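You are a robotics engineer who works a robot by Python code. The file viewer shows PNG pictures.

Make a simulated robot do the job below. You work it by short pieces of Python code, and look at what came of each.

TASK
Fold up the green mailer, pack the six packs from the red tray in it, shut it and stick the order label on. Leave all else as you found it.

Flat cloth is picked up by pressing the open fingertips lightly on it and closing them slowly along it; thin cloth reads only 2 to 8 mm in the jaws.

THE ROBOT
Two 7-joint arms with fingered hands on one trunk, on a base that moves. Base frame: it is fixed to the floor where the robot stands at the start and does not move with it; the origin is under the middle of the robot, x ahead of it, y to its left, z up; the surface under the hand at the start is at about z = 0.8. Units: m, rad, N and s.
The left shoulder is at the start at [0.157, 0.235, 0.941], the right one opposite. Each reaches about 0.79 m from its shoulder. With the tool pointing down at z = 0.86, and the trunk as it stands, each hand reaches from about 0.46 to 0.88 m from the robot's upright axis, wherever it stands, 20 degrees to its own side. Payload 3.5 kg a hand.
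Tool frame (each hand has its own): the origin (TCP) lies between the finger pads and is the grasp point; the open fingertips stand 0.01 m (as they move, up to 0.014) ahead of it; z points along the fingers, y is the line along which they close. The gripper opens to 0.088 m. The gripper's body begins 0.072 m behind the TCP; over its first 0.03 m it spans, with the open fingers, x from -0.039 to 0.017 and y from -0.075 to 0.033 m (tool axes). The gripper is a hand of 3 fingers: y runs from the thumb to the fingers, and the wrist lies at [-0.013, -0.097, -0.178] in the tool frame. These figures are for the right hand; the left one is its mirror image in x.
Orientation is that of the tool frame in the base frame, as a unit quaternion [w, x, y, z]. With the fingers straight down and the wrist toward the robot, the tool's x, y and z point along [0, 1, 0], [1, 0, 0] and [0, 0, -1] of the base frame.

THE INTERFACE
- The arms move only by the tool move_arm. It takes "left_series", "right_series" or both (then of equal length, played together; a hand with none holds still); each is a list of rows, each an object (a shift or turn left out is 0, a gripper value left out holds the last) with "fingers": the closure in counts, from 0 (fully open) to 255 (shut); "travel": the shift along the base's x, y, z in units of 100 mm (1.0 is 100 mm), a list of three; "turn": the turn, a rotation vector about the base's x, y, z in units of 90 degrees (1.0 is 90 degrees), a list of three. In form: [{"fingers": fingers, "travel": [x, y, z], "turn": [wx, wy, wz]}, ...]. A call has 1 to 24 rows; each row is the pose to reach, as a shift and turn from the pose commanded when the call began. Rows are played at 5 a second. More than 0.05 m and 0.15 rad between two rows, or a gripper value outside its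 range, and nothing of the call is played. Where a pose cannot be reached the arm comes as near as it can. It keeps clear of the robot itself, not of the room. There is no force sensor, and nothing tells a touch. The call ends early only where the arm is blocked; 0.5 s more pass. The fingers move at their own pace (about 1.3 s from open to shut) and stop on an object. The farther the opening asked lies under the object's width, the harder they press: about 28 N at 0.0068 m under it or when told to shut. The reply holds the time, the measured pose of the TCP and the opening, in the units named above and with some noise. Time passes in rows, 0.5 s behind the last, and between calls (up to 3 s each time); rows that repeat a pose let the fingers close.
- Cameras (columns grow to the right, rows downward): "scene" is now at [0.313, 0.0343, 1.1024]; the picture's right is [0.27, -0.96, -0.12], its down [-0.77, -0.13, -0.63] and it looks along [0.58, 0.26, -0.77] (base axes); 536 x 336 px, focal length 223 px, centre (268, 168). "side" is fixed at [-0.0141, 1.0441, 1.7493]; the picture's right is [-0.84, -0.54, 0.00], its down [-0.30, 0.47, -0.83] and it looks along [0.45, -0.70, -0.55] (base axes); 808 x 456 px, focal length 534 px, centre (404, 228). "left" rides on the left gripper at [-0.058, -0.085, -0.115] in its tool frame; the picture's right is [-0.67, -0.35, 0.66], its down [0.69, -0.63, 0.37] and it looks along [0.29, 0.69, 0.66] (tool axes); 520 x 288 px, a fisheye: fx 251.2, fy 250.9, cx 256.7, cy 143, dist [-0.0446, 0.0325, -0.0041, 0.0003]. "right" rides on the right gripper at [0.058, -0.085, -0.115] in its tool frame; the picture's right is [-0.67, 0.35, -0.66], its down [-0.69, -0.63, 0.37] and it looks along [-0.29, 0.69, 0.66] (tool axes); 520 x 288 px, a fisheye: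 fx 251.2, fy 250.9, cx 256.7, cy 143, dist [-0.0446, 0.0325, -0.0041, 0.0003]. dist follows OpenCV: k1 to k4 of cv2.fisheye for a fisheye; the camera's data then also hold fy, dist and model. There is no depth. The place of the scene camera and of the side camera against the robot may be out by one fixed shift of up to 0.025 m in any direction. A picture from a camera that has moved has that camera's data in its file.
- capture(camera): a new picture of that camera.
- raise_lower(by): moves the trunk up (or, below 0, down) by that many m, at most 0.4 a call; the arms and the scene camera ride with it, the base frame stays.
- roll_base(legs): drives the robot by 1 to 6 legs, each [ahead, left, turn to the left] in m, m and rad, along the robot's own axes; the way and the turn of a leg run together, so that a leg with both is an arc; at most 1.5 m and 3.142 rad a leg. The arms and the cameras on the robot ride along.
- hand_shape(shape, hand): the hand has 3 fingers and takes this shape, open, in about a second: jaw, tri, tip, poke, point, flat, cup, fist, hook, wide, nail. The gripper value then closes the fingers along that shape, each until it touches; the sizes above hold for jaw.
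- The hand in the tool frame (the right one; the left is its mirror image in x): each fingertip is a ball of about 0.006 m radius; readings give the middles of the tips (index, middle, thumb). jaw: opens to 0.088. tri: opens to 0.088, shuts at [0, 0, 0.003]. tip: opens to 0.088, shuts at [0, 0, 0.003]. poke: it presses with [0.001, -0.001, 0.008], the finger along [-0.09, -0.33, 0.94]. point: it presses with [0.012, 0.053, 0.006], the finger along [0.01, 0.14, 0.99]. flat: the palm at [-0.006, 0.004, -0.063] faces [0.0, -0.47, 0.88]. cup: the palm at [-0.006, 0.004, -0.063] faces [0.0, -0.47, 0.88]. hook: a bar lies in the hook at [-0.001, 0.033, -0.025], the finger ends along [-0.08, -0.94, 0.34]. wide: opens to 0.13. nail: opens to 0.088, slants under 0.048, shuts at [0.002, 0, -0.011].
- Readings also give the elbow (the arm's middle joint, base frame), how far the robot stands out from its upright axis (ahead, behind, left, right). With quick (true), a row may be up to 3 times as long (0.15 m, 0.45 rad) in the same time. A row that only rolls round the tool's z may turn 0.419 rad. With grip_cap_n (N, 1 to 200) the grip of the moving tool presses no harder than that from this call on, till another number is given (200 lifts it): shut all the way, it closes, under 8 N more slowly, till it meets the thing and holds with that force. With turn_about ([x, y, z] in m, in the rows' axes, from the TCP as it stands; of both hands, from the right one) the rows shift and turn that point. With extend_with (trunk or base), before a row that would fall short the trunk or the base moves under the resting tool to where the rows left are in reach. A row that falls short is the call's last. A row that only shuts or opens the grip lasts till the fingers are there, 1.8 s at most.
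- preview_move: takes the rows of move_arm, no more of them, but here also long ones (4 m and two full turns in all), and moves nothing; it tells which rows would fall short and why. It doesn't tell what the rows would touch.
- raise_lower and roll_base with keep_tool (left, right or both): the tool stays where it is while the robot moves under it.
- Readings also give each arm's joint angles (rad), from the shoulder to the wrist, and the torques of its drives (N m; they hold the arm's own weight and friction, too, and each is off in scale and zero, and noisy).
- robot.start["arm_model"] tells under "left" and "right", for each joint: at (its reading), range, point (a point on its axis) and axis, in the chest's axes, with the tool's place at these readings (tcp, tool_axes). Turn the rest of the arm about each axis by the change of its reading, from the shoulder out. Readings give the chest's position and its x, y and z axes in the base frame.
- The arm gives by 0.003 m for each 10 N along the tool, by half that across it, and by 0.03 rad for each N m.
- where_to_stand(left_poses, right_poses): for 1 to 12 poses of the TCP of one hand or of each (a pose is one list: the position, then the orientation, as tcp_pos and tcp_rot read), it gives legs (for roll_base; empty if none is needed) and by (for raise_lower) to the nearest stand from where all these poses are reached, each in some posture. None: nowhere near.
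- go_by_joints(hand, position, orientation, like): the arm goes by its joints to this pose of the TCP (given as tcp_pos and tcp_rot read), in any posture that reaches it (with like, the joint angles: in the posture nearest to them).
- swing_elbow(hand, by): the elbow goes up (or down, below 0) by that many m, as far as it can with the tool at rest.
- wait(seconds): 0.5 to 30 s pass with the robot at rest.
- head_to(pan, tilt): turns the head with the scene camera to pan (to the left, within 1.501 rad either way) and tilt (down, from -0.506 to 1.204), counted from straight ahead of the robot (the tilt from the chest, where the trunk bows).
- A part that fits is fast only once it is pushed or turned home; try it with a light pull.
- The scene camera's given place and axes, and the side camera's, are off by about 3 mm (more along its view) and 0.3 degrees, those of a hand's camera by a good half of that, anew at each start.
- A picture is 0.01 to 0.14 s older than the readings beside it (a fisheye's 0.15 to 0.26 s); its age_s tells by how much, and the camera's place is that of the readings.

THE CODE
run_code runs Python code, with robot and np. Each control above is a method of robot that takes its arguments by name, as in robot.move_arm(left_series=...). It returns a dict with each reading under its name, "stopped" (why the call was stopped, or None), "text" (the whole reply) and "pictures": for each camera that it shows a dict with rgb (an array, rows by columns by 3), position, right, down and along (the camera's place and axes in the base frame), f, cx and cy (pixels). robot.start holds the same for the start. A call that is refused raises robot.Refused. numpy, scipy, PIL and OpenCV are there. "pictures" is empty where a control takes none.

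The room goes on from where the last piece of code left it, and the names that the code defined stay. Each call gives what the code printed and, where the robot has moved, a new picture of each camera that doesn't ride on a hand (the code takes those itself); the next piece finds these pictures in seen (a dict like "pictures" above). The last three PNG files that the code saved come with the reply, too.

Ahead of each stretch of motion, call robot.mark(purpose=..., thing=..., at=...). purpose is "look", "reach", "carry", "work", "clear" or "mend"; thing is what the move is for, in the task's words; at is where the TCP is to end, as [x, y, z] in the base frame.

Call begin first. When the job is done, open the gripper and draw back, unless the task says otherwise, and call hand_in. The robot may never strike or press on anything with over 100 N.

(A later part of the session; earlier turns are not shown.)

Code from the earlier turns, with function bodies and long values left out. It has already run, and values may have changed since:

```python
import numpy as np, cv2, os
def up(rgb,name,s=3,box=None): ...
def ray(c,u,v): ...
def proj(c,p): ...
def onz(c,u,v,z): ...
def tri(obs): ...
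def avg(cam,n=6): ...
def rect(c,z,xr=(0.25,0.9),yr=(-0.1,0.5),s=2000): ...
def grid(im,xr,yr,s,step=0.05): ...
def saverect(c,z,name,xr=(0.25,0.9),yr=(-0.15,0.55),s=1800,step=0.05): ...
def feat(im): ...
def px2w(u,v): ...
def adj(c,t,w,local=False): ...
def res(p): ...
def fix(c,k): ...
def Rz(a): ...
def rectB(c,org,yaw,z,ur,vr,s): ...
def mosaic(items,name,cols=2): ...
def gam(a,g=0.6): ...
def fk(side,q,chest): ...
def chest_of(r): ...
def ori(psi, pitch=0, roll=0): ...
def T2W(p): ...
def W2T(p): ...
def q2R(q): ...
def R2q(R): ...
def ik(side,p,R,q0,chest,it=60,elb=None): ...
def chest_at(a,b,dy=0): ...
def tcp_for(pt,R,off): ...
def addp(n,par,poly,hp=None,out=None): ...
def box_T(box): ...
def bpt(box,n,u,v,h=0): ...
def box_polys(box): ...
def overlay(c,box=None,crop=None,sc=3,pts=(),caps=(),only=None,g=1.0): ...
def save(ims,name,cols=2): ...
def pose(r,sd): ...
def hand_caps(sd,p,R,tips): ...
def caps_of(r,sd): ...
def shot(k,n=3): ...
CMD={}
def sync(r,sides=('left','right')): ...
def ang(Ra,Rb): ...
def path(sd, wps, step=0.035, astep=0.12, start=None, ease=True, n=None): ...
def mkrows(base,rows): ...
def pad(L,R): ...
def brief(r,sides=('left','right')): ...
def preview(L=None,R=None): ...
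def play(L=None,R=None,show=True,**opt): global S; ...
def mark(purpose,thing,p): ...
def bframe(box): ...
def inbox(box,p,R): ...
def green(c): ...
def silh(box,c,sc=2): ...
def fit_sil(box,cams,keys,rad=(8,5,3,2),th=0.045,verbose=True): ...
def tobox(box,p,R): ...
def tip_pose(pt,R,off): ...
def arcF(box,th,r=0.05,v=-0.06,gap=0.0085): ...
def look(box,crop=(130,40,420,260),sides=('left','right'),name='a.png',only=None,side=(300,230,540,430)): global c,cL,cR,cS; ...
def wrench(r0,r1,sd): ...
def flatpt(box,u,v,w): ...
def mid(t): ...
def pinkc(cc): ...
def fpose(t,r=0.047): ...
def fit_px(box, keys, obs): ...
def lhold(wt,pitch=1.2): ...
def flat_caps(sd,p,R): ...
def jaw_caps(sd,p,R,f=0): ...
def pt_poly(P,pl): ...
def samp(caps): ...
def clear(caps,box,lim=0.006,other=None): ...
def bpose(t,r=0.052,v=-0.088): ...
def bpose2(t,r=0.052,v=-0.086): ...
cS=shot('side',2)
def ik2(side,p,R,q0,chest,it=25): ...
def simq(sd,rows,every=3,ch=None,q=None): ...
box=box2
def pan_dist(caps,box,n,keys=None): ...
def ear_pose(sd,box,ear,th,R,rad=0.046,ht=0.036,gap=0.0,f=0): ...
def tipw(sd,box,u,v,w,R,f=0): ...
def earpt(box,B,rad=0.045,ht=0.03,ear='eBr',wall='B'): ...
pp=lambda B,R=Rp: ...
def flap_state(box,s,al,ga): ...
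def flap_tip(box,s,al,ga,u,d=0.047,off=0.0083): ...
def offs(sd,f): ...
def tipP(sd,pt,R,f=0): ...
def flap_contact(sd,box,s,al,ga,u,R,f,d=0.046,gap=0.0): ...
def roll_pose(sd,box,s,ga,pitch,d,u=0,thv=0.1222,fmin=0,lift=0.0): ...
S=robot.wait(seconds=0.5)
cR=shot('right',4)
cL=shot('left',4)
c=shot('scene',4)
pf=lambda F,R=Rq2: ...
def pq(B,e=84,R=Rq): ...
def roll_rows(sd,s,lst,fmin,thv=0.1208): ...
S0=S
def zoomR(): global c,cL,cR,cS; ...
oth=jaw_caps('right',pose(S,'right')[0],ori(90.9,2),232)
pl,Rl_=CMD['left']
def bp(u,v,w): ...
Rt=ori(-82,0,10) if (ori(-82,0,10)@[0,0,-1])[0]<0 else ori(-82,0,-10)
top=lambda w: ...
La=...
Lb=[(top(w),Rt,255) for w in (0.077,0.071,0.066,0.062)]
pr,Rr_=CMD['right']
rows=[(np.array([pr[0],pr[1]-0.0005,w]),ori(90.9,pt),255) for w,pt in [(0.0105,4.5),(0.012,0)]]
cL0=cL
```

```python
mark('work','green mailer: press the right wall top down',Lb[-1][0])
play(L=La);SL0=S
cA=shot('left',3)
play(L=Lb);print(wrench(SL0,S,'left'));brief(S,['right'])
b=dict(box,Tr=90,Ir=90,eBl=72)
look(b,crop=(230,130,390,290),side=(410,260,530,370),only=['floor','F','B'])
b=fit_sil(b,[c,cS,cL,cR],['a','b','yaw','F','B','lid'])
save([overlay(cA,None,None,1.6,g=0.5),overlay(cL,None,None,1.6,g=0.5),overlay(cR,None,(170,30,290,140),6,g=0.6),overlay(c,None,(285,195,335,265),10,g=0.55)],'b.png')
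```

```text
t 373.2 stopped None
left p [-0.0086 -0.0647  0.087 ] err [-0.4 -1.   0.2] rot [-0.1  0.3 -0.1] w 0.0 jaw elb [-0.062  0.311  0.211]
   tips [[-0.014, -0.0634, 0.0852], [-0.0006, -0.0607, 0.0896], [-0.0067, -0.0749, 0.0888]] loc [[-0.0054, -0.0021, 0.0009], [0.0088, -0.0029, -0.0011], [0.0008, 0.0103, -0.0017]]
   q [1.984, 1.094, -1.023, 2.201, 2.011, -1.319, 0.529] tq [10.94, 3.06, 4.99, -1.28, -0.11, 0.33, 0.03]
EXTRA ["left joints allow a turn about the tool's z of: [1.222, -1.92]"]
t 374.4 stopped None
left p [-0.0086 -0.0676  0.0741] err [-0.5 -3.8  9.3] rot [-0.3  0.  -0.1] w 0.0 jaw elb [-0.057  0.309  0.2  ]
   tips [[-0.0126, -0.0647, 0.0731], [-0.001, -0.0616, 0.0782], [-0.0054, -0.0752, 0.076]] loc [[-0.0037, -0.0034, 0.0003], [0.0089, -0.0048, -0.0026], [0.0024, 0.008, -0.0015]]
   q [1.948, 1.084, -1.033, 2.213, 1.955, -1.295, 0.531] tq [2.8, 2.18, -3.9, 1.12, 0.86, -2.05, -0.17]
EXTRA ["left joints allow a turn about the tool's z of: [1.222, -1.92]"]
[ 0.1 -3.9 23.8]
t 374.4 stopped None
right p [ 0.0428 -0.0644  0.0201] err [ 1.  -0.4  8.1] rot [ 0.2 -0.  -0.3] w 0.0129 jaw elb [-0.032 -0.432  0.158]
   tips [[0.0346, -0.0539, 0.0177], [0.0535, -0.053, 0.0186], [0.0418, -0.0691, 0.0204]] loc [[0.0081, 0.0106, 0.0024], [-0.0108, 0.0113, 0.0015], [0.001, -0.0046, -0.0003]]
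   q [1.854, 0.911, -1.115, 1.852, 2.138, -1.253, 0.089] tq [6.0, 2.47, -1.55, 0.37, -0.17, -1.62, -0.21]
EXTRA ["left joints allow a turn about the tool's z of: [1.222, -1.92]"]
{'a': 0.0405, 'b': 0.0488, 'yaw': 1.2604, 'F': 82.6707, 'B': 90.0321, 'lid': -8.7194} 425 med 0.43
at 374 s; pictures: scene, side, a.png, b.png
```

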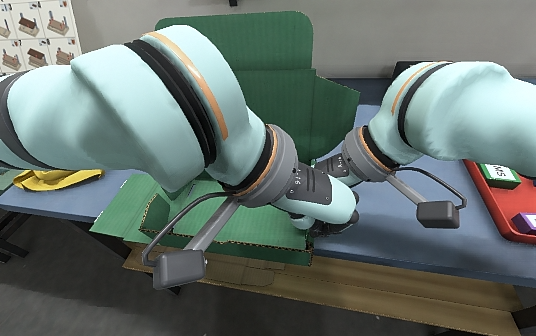

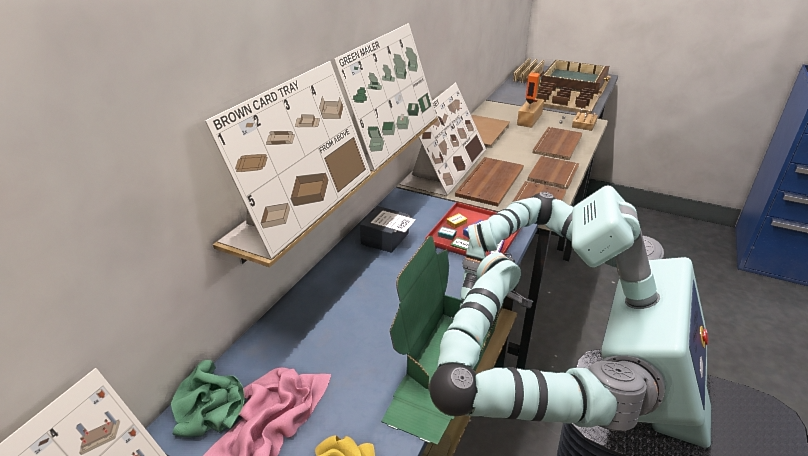

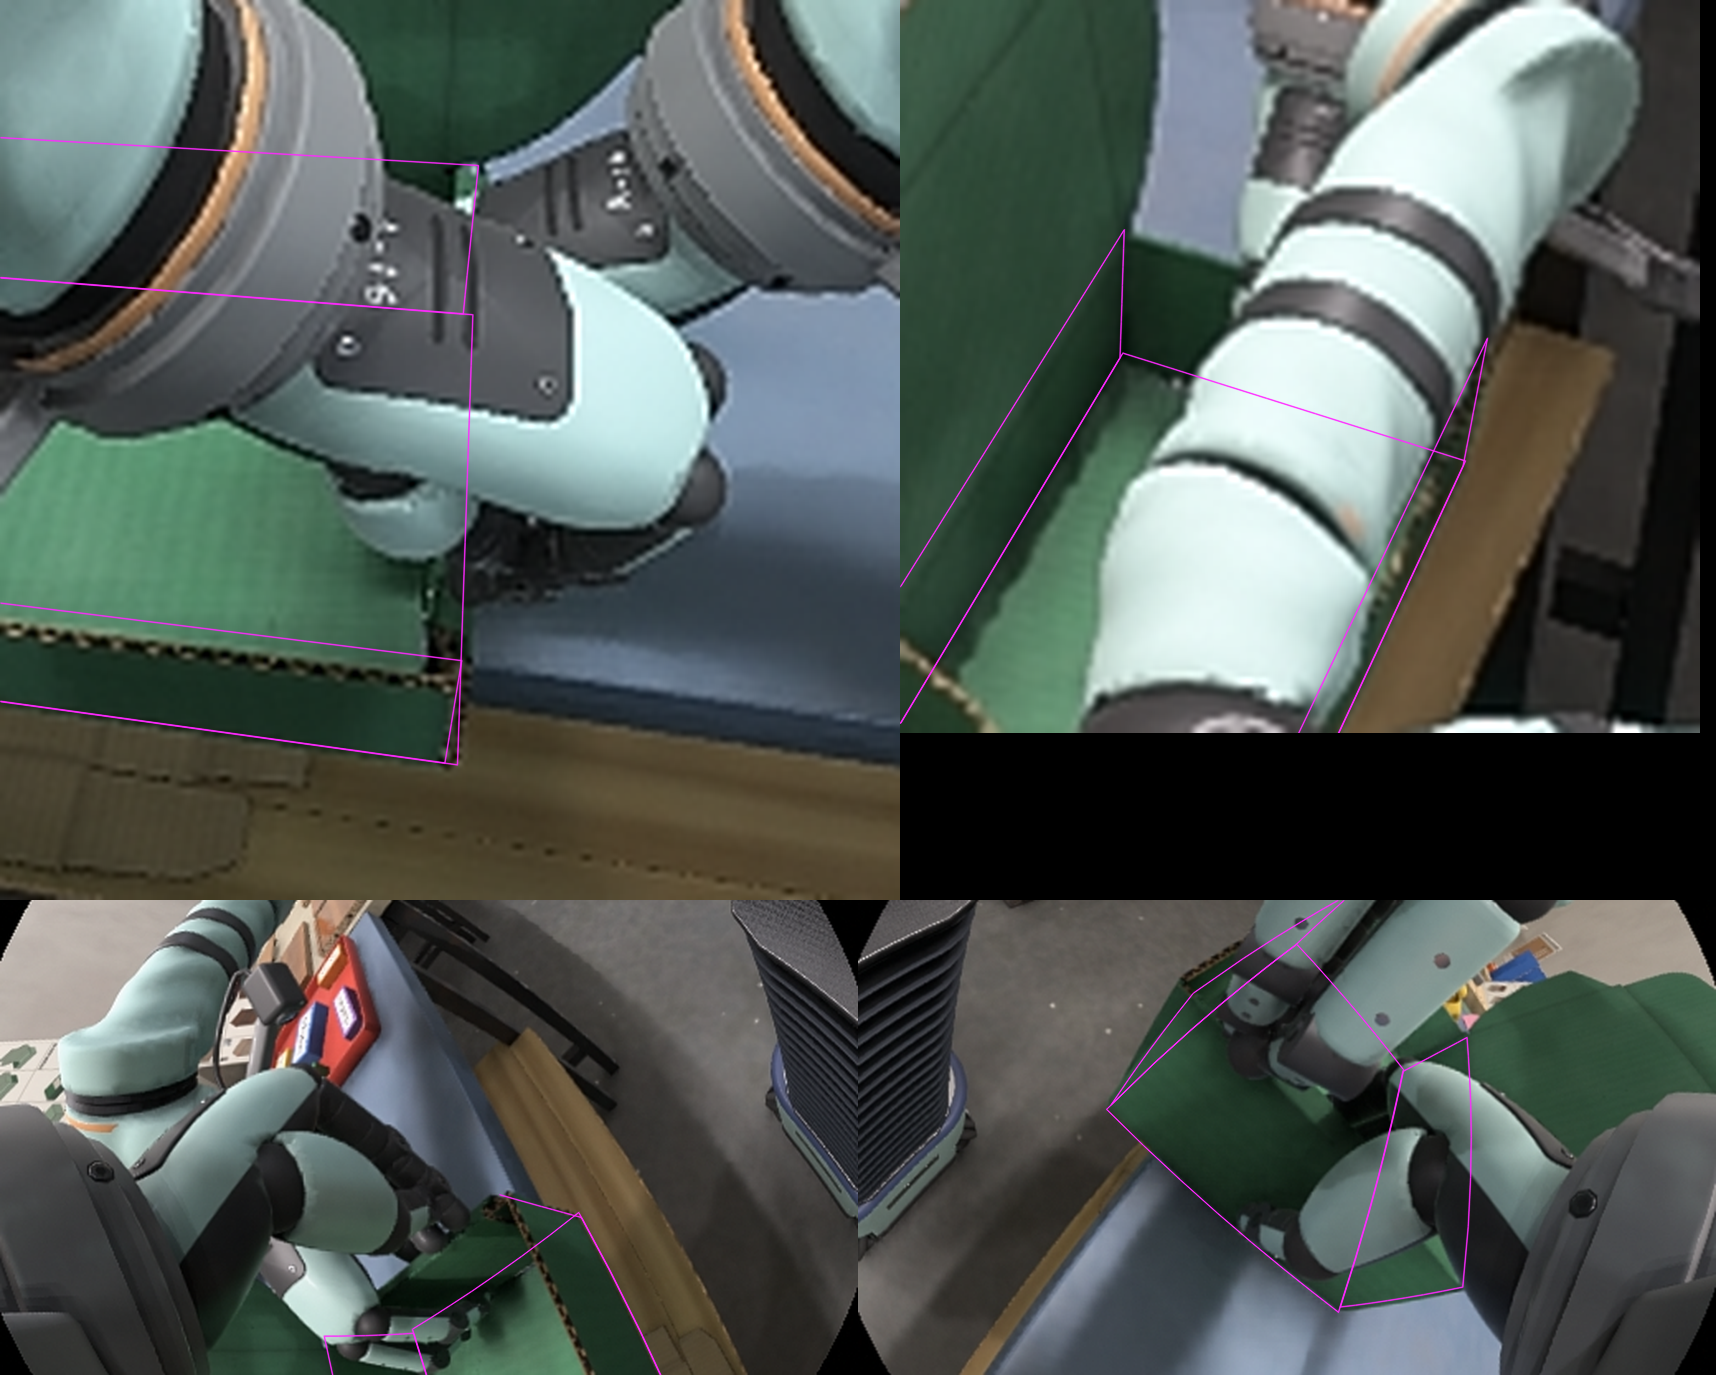

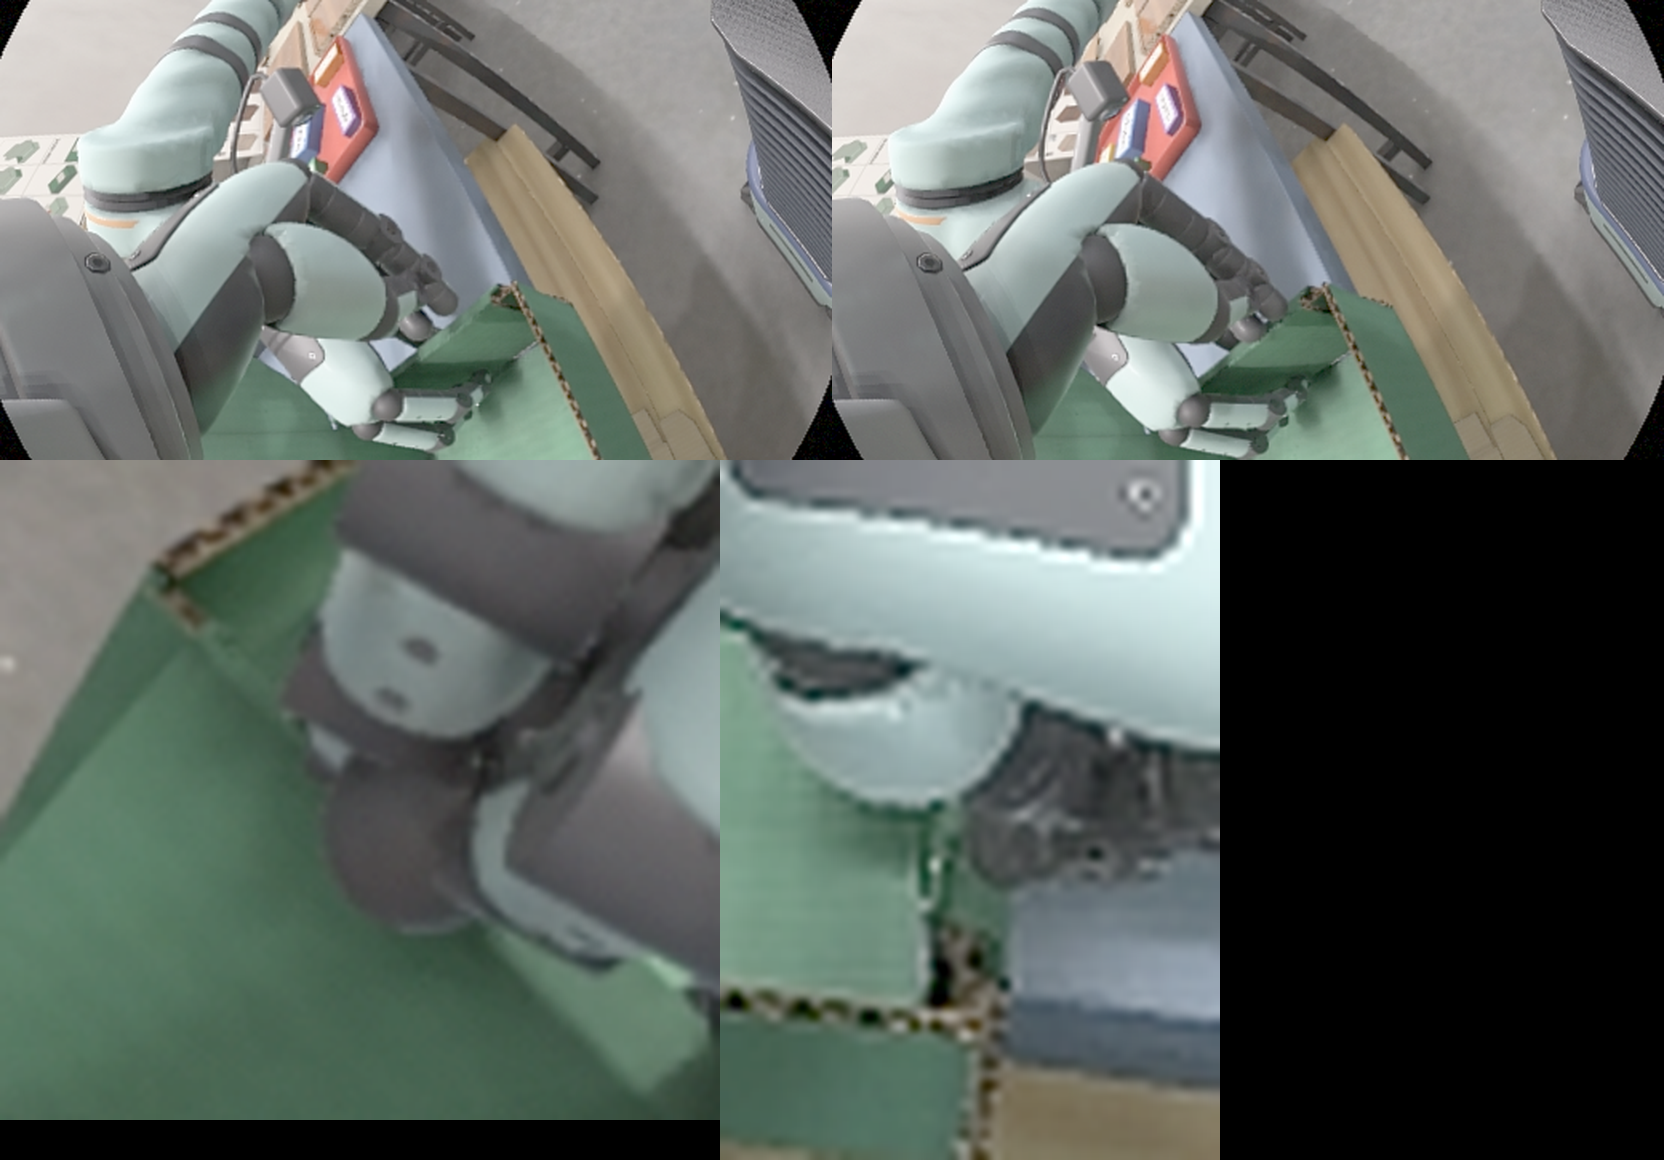

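```python
cL=shot('left',5)
save([overlay(cA,None,(270,165,360,255),8.5,g=0.45),overlay(cL,None,(255,165,345,255),8.5,g=0.45),overlay(cL,dict(box,Tr=90,Ir=90),(255,165,345,255),8.5,g=0.45,only=['Sr','Tr','Ir','floor'])],'b.png')
```

```text
at 374 s; pictures: b.png
```

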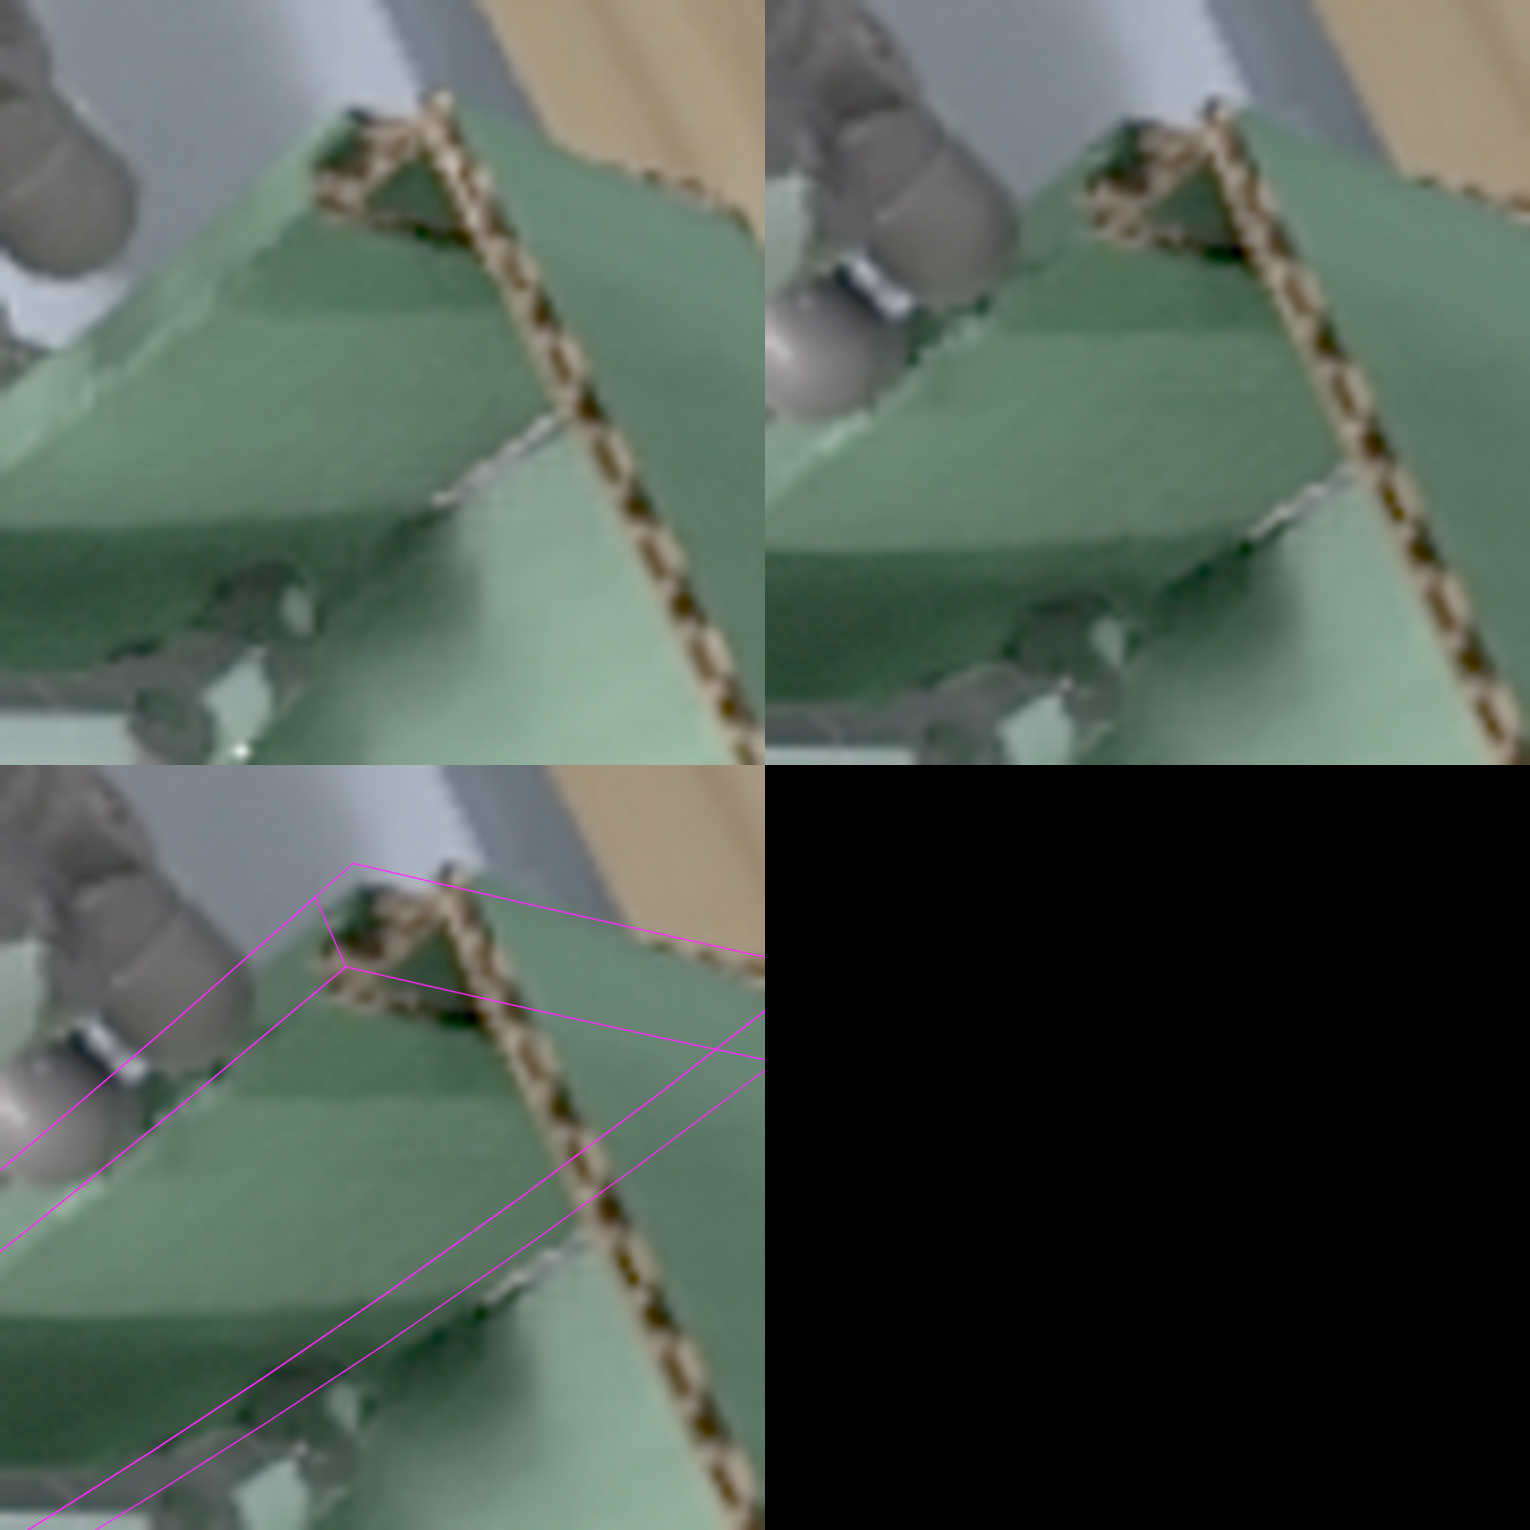

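```python
pr,Rr_=CMD['right'];play(R=[(pr+[0,0,0.002],Rr_,255)],grip_cap_n=10,show=False)
pl,Rl_=CMD['left']
rows=[(pl+[0,0.001,0.010],Rl_,255),(pl+[0,0.0045,0.015],Rl_,255),(pl+[0,0.0045,0.008],Rl_,255),(pl+[0,0.005,0.002],Rl_,255),(pl+[0,0.005,-0.003],Rl_,255)]
play(L=rows);print(wrench(SL0,S,'left'));brief(S,['right'])
cB=cL;cL=shot('left',4);cR=shot('right',3);c=shot('scene')
save([overlay(cB,None,(255,165,345,255),8.5,g=0.45),overlay(cL,None,(250,160,340,250),8.5,g=0.45),overlay(cR,None,(170,30,290,140),6,g=0.6),overlay(c,None,(285,195,335,265),10,g=0.55)],'b.png')
```

```text
t 376.7 stopped None
left p [-0.0113 -0.0617  0.0734] err [-3.1 -3.  11.6] rot [-0.5  0.2  0.1] w 0.0 jaw elb [-0.062  0.319  0.203]
   tips [[-0.0171, -0.0595, 0.0732], [-0.0031, -0.0565, 0.0782], [-0.0087, -0.0695, 0.0756]] loc [[-0.0054, -0.003, -0.0008], [0.0095, -0.004, -0.0033], [0.0018, 0.0081, -0.0019]]
   q [1.939, 1.103, -1.026, 2.231, 1.96, -1.292, 0.527] tq [1.29, 2.94, -5.22, 0.57, 0.3, -2.91, -0.38]
EXTRA ["left joints allow a turn about the tool's z of: [1.222, -1.92]"]
[-3.1 -5.1 28. ]
t 376.7 stopped None
right p [ 0.0426 -0.0643  0.0179] err [ 0.8 -0.3  3.9] rot [ 0.1 -0.1 -0. ] w 0.0126 jaw elb [-0.034 -0.431  0.165]
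   tips [[0.0368, -0.052, 0.0145], [0.0516, -0.0513, 0.0158], [0.0413, -0.0699, 0.0174]] loc [[0.0056, 0.0124, 0.0034], [-0.0092, 0.0129, 0.0021], [0.0014, -0.0056, 0.0005]]
   q [1.862, 0.915, -1.134, 1.852, 2.14, -1.237, 0.08] tq [9.17, 3.43, 2.25, -0.55, -0.01, -1.11, -0.08]
EXTRA ["left joints allow a turn about the tool's z of: [1.222, -1.92]"]
at 377 s; pictures: scene, side, b.png
```

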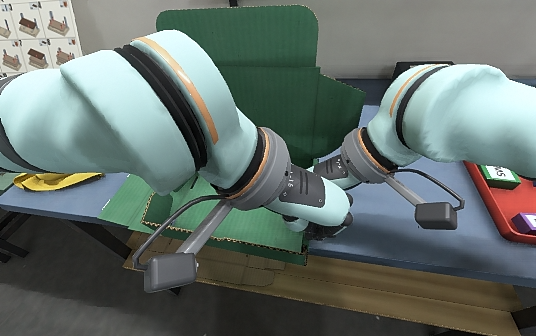

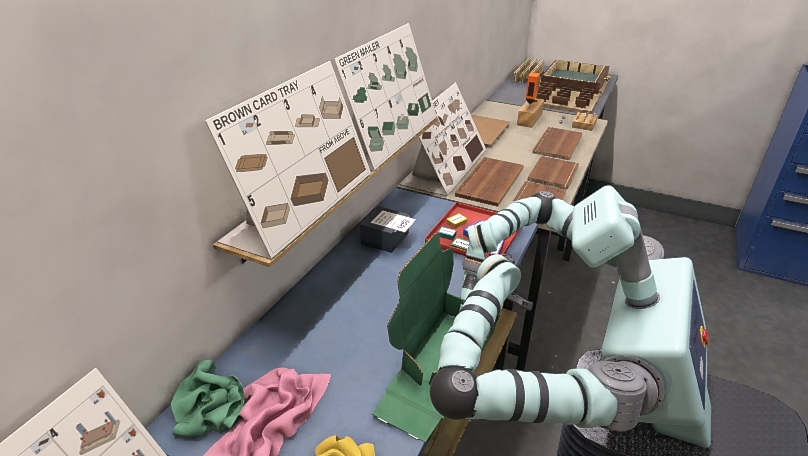

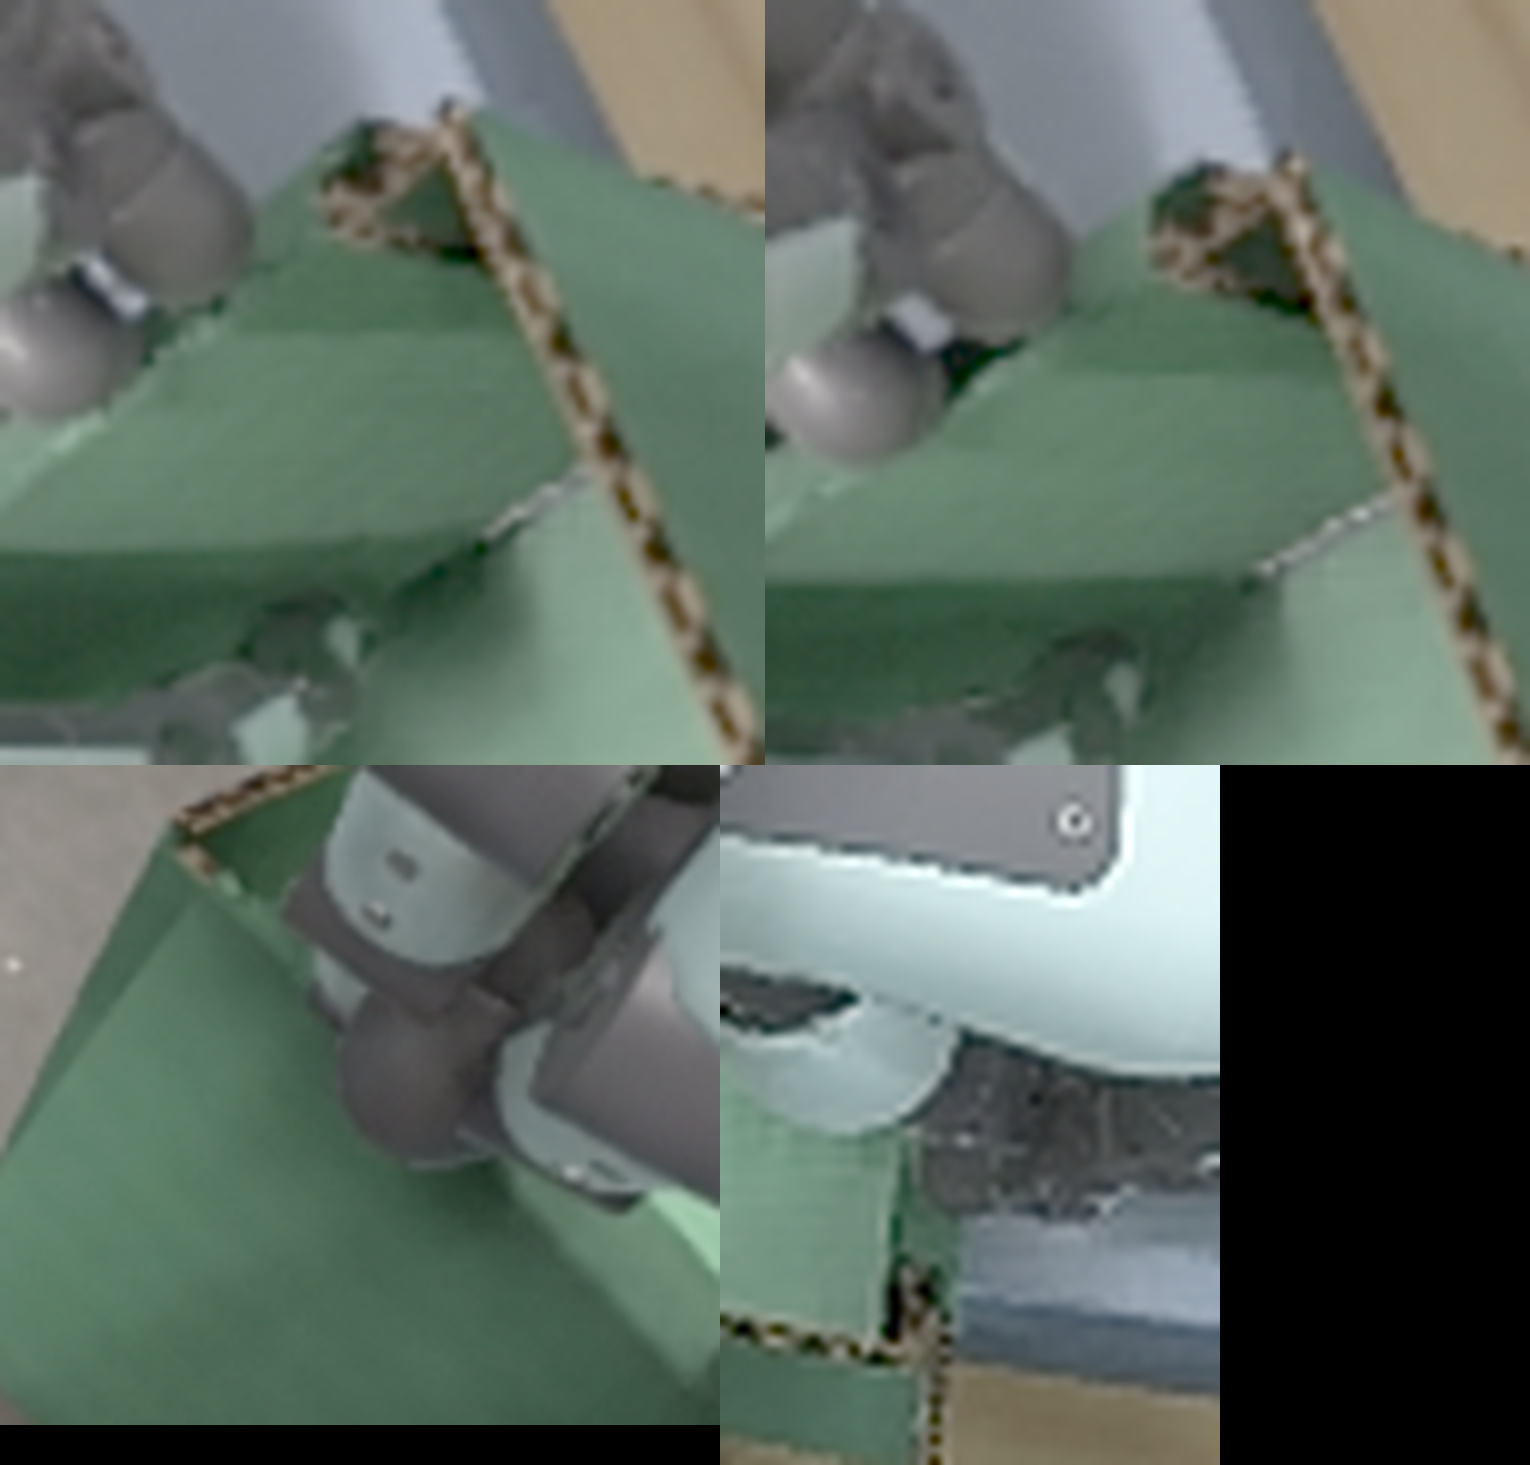

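```python
pl,Rl_=CMD['left']
Ru=ori(-75,0,5)
rows=path('left',[(pl+[0,0,0.02],Rl_,255,0.012),(pl+[0.005,0.04,0.045],Ru,200,0.03),(pl+[0.012,0.11,0.055],ori(-70,5,0),130,0.035)])
mark('clear','green mailer: right wall',rows[-1][0])
play(L=rows);brief(S,['right'])
b=dict(box,Tr=90,Ir=90,eBl=72)
look(b,crop=(130,110,380,300))
b=fit_sil(b,[c,cS,cL,cR],['a','b','yaw','F','B','lid','tilt'])
save([overlay(cL,None,None,2.5,g=0.5),overlay(cR,None,(150,20,290,140),5,g=0.6)],'b.png')
```

```text
t 379.3 stopped None
left p [0.0031 0.0503 0.1158] err [-0.7 -1.  -1. ] rot [-0.3  0.3  0.1] w 0.015 jaw elb [-0.157  0.407  0.211]
   tips [[-0.002, 0.0501, 0.1203], [0.0107, 0.0551, 0.1223], [0.006, 0.0449, 0.1226]] loc [[-0.0049, -0.0012, -0.0046], [0.0087, -0.0013, -0.0067], [0.0008, 0.0066, -0.0062]]
   q [1.792, 1.539, -0.85, 2.204, 2.36, -1.237, 0.293] tq [9.26, 2.97, 4.46, -1.6, -0.03, 0.33, 0.06]
EXTRA ["left joints allow a turn about the tool's z of: [0.873, -2.094]"]
t 379.3 stopped None
right p [ 0.043  -0.0634  0.0156] err [1.2 0.6 1.6] rot [-0.1  0.  -0.2] w 0.0127 jaw elb [-0.034 -0.431  0.165]
   tips [[0.0384, -0.0512, 0.0124], [0.052, -0.0503, 0.0135], [0.0429, -0.0683, 0.0148]] loc [[0.0044, 0.0122, 0.0032], [-0.0092, 0.0129, 0.0021], [0.0002, -0.0049, 0.0008]]
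   q [1.864, 0.918, -1.136, 1.861, 2.136, -1.239, 0.086] tq [10.8, 3.53, 3.78, -0.48, -0.13, -0.29, -0.06]
EXTRA ["left joints allow a turn about the tool's z of: [0.873, -2.094]"]
{'a': 0.0492, 'b': 0.0485, 'yaw': -2.7105, 'F': 86.198, 'B': 89.4805, 'lid': -8.3979, 'tilt': -0.0707} 485 med 0.53
at 383 s; pictures: scene, side, a.png, b.png
```

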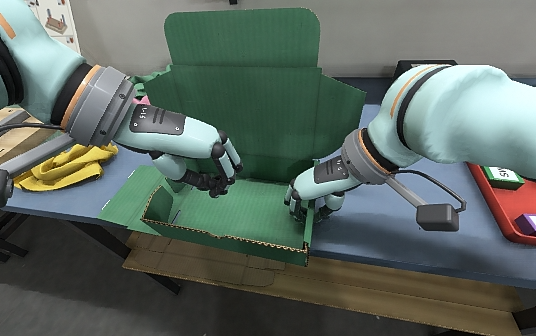

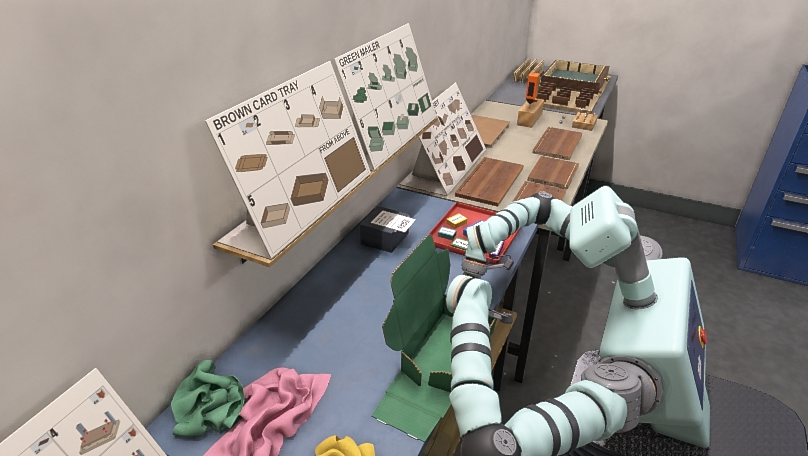

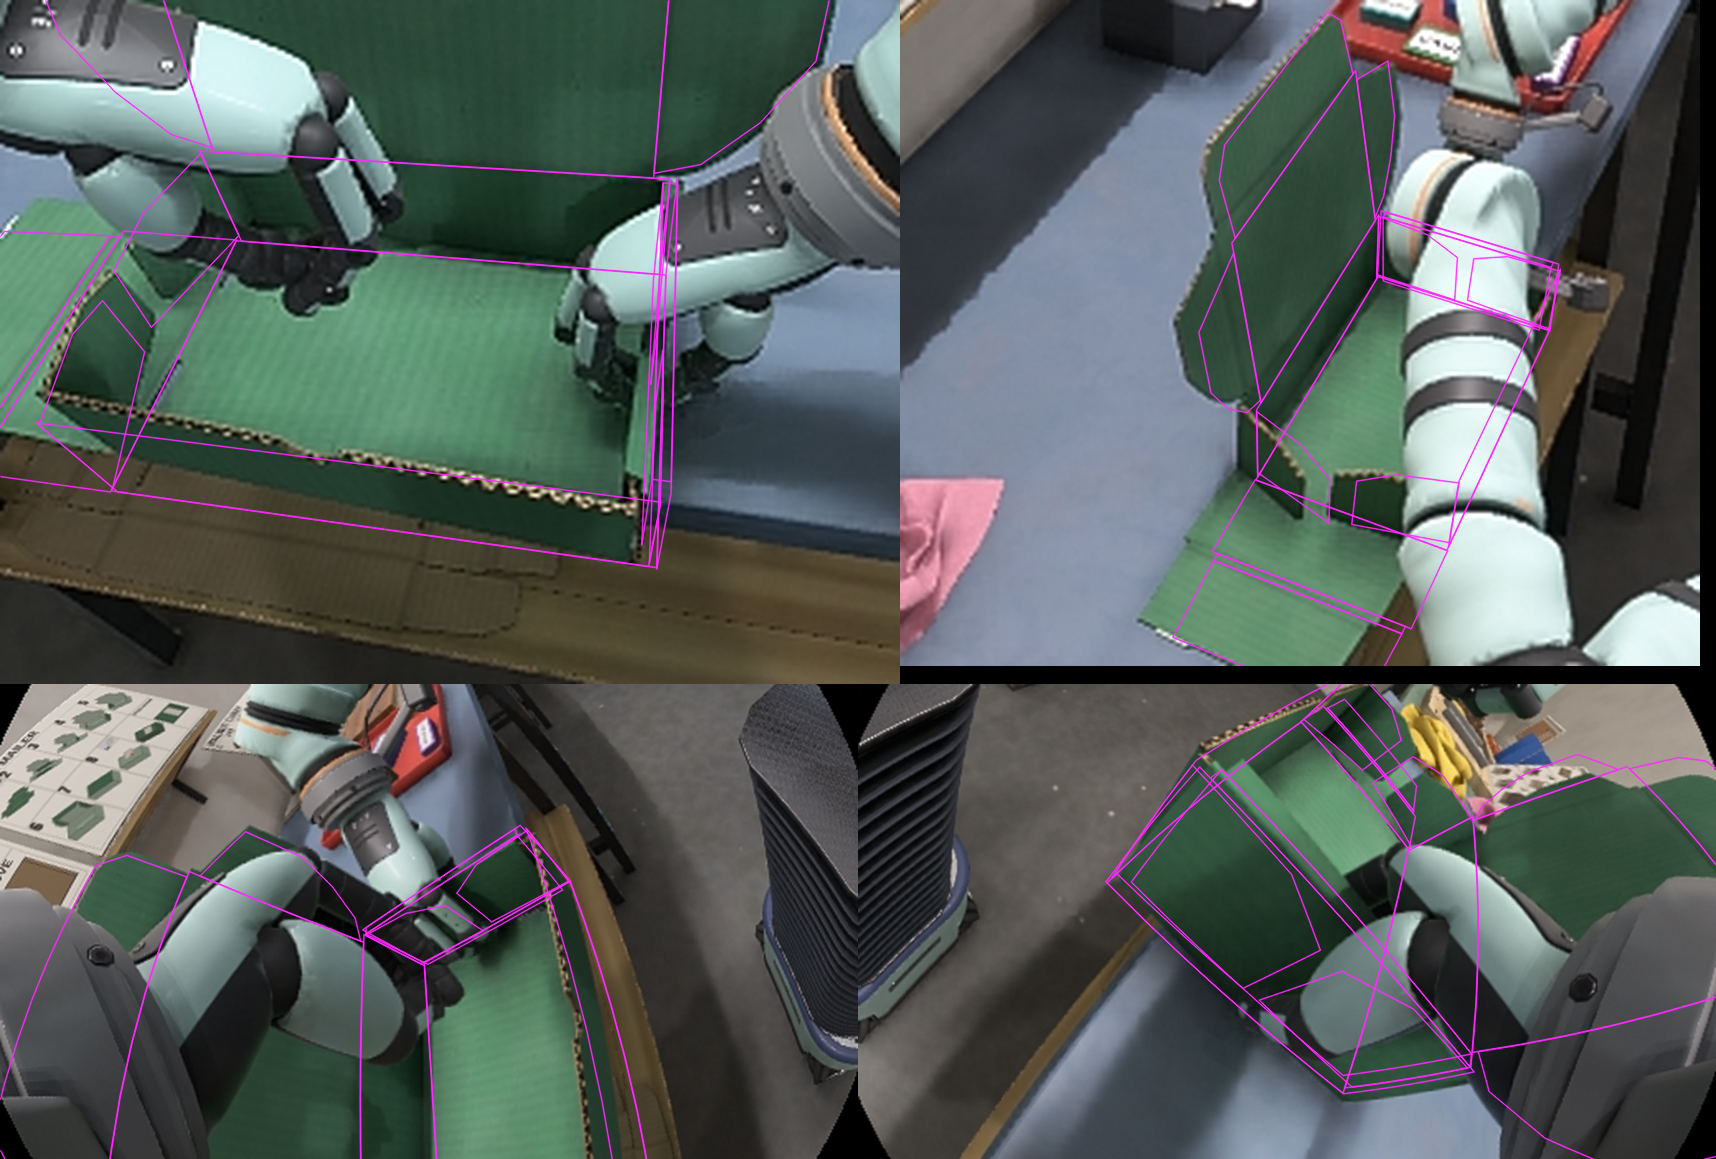

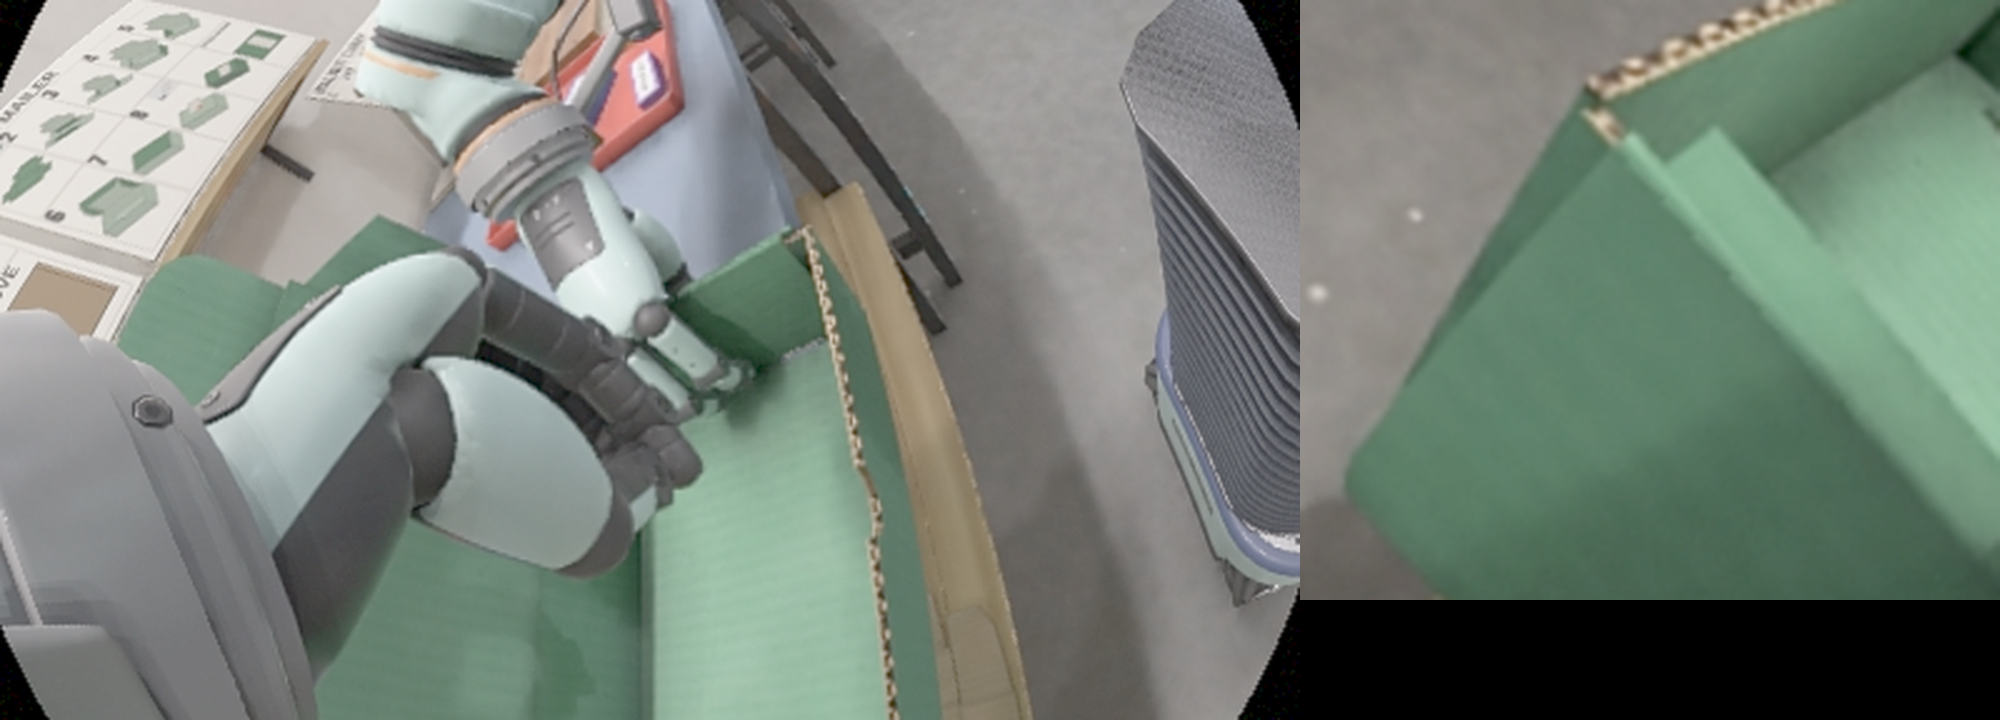

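```python
box.update({k:b[k] for k in ['a','b','yaw','F','B','lid']});box['eBl']=72
cL=shot('left',6);cR=shot('right',6)
bb=dict(box,Tr=90,Ir=90)
save([overlay(cL,None,(295,80,345,155),11,g=0.5),overlay(cR,None,(195,25,270,100),11,g=0.6),overlay(cL,bb,(295,80,345,155),11,g=0.5,only=['Tr','Ir','F','floor']),overlay(cR,bb,(195,25,270,100),11,g=0.6,only=['Sr','Tr','F'])],'b.png')
```

```text
at 390 s; pictures: b.png
```

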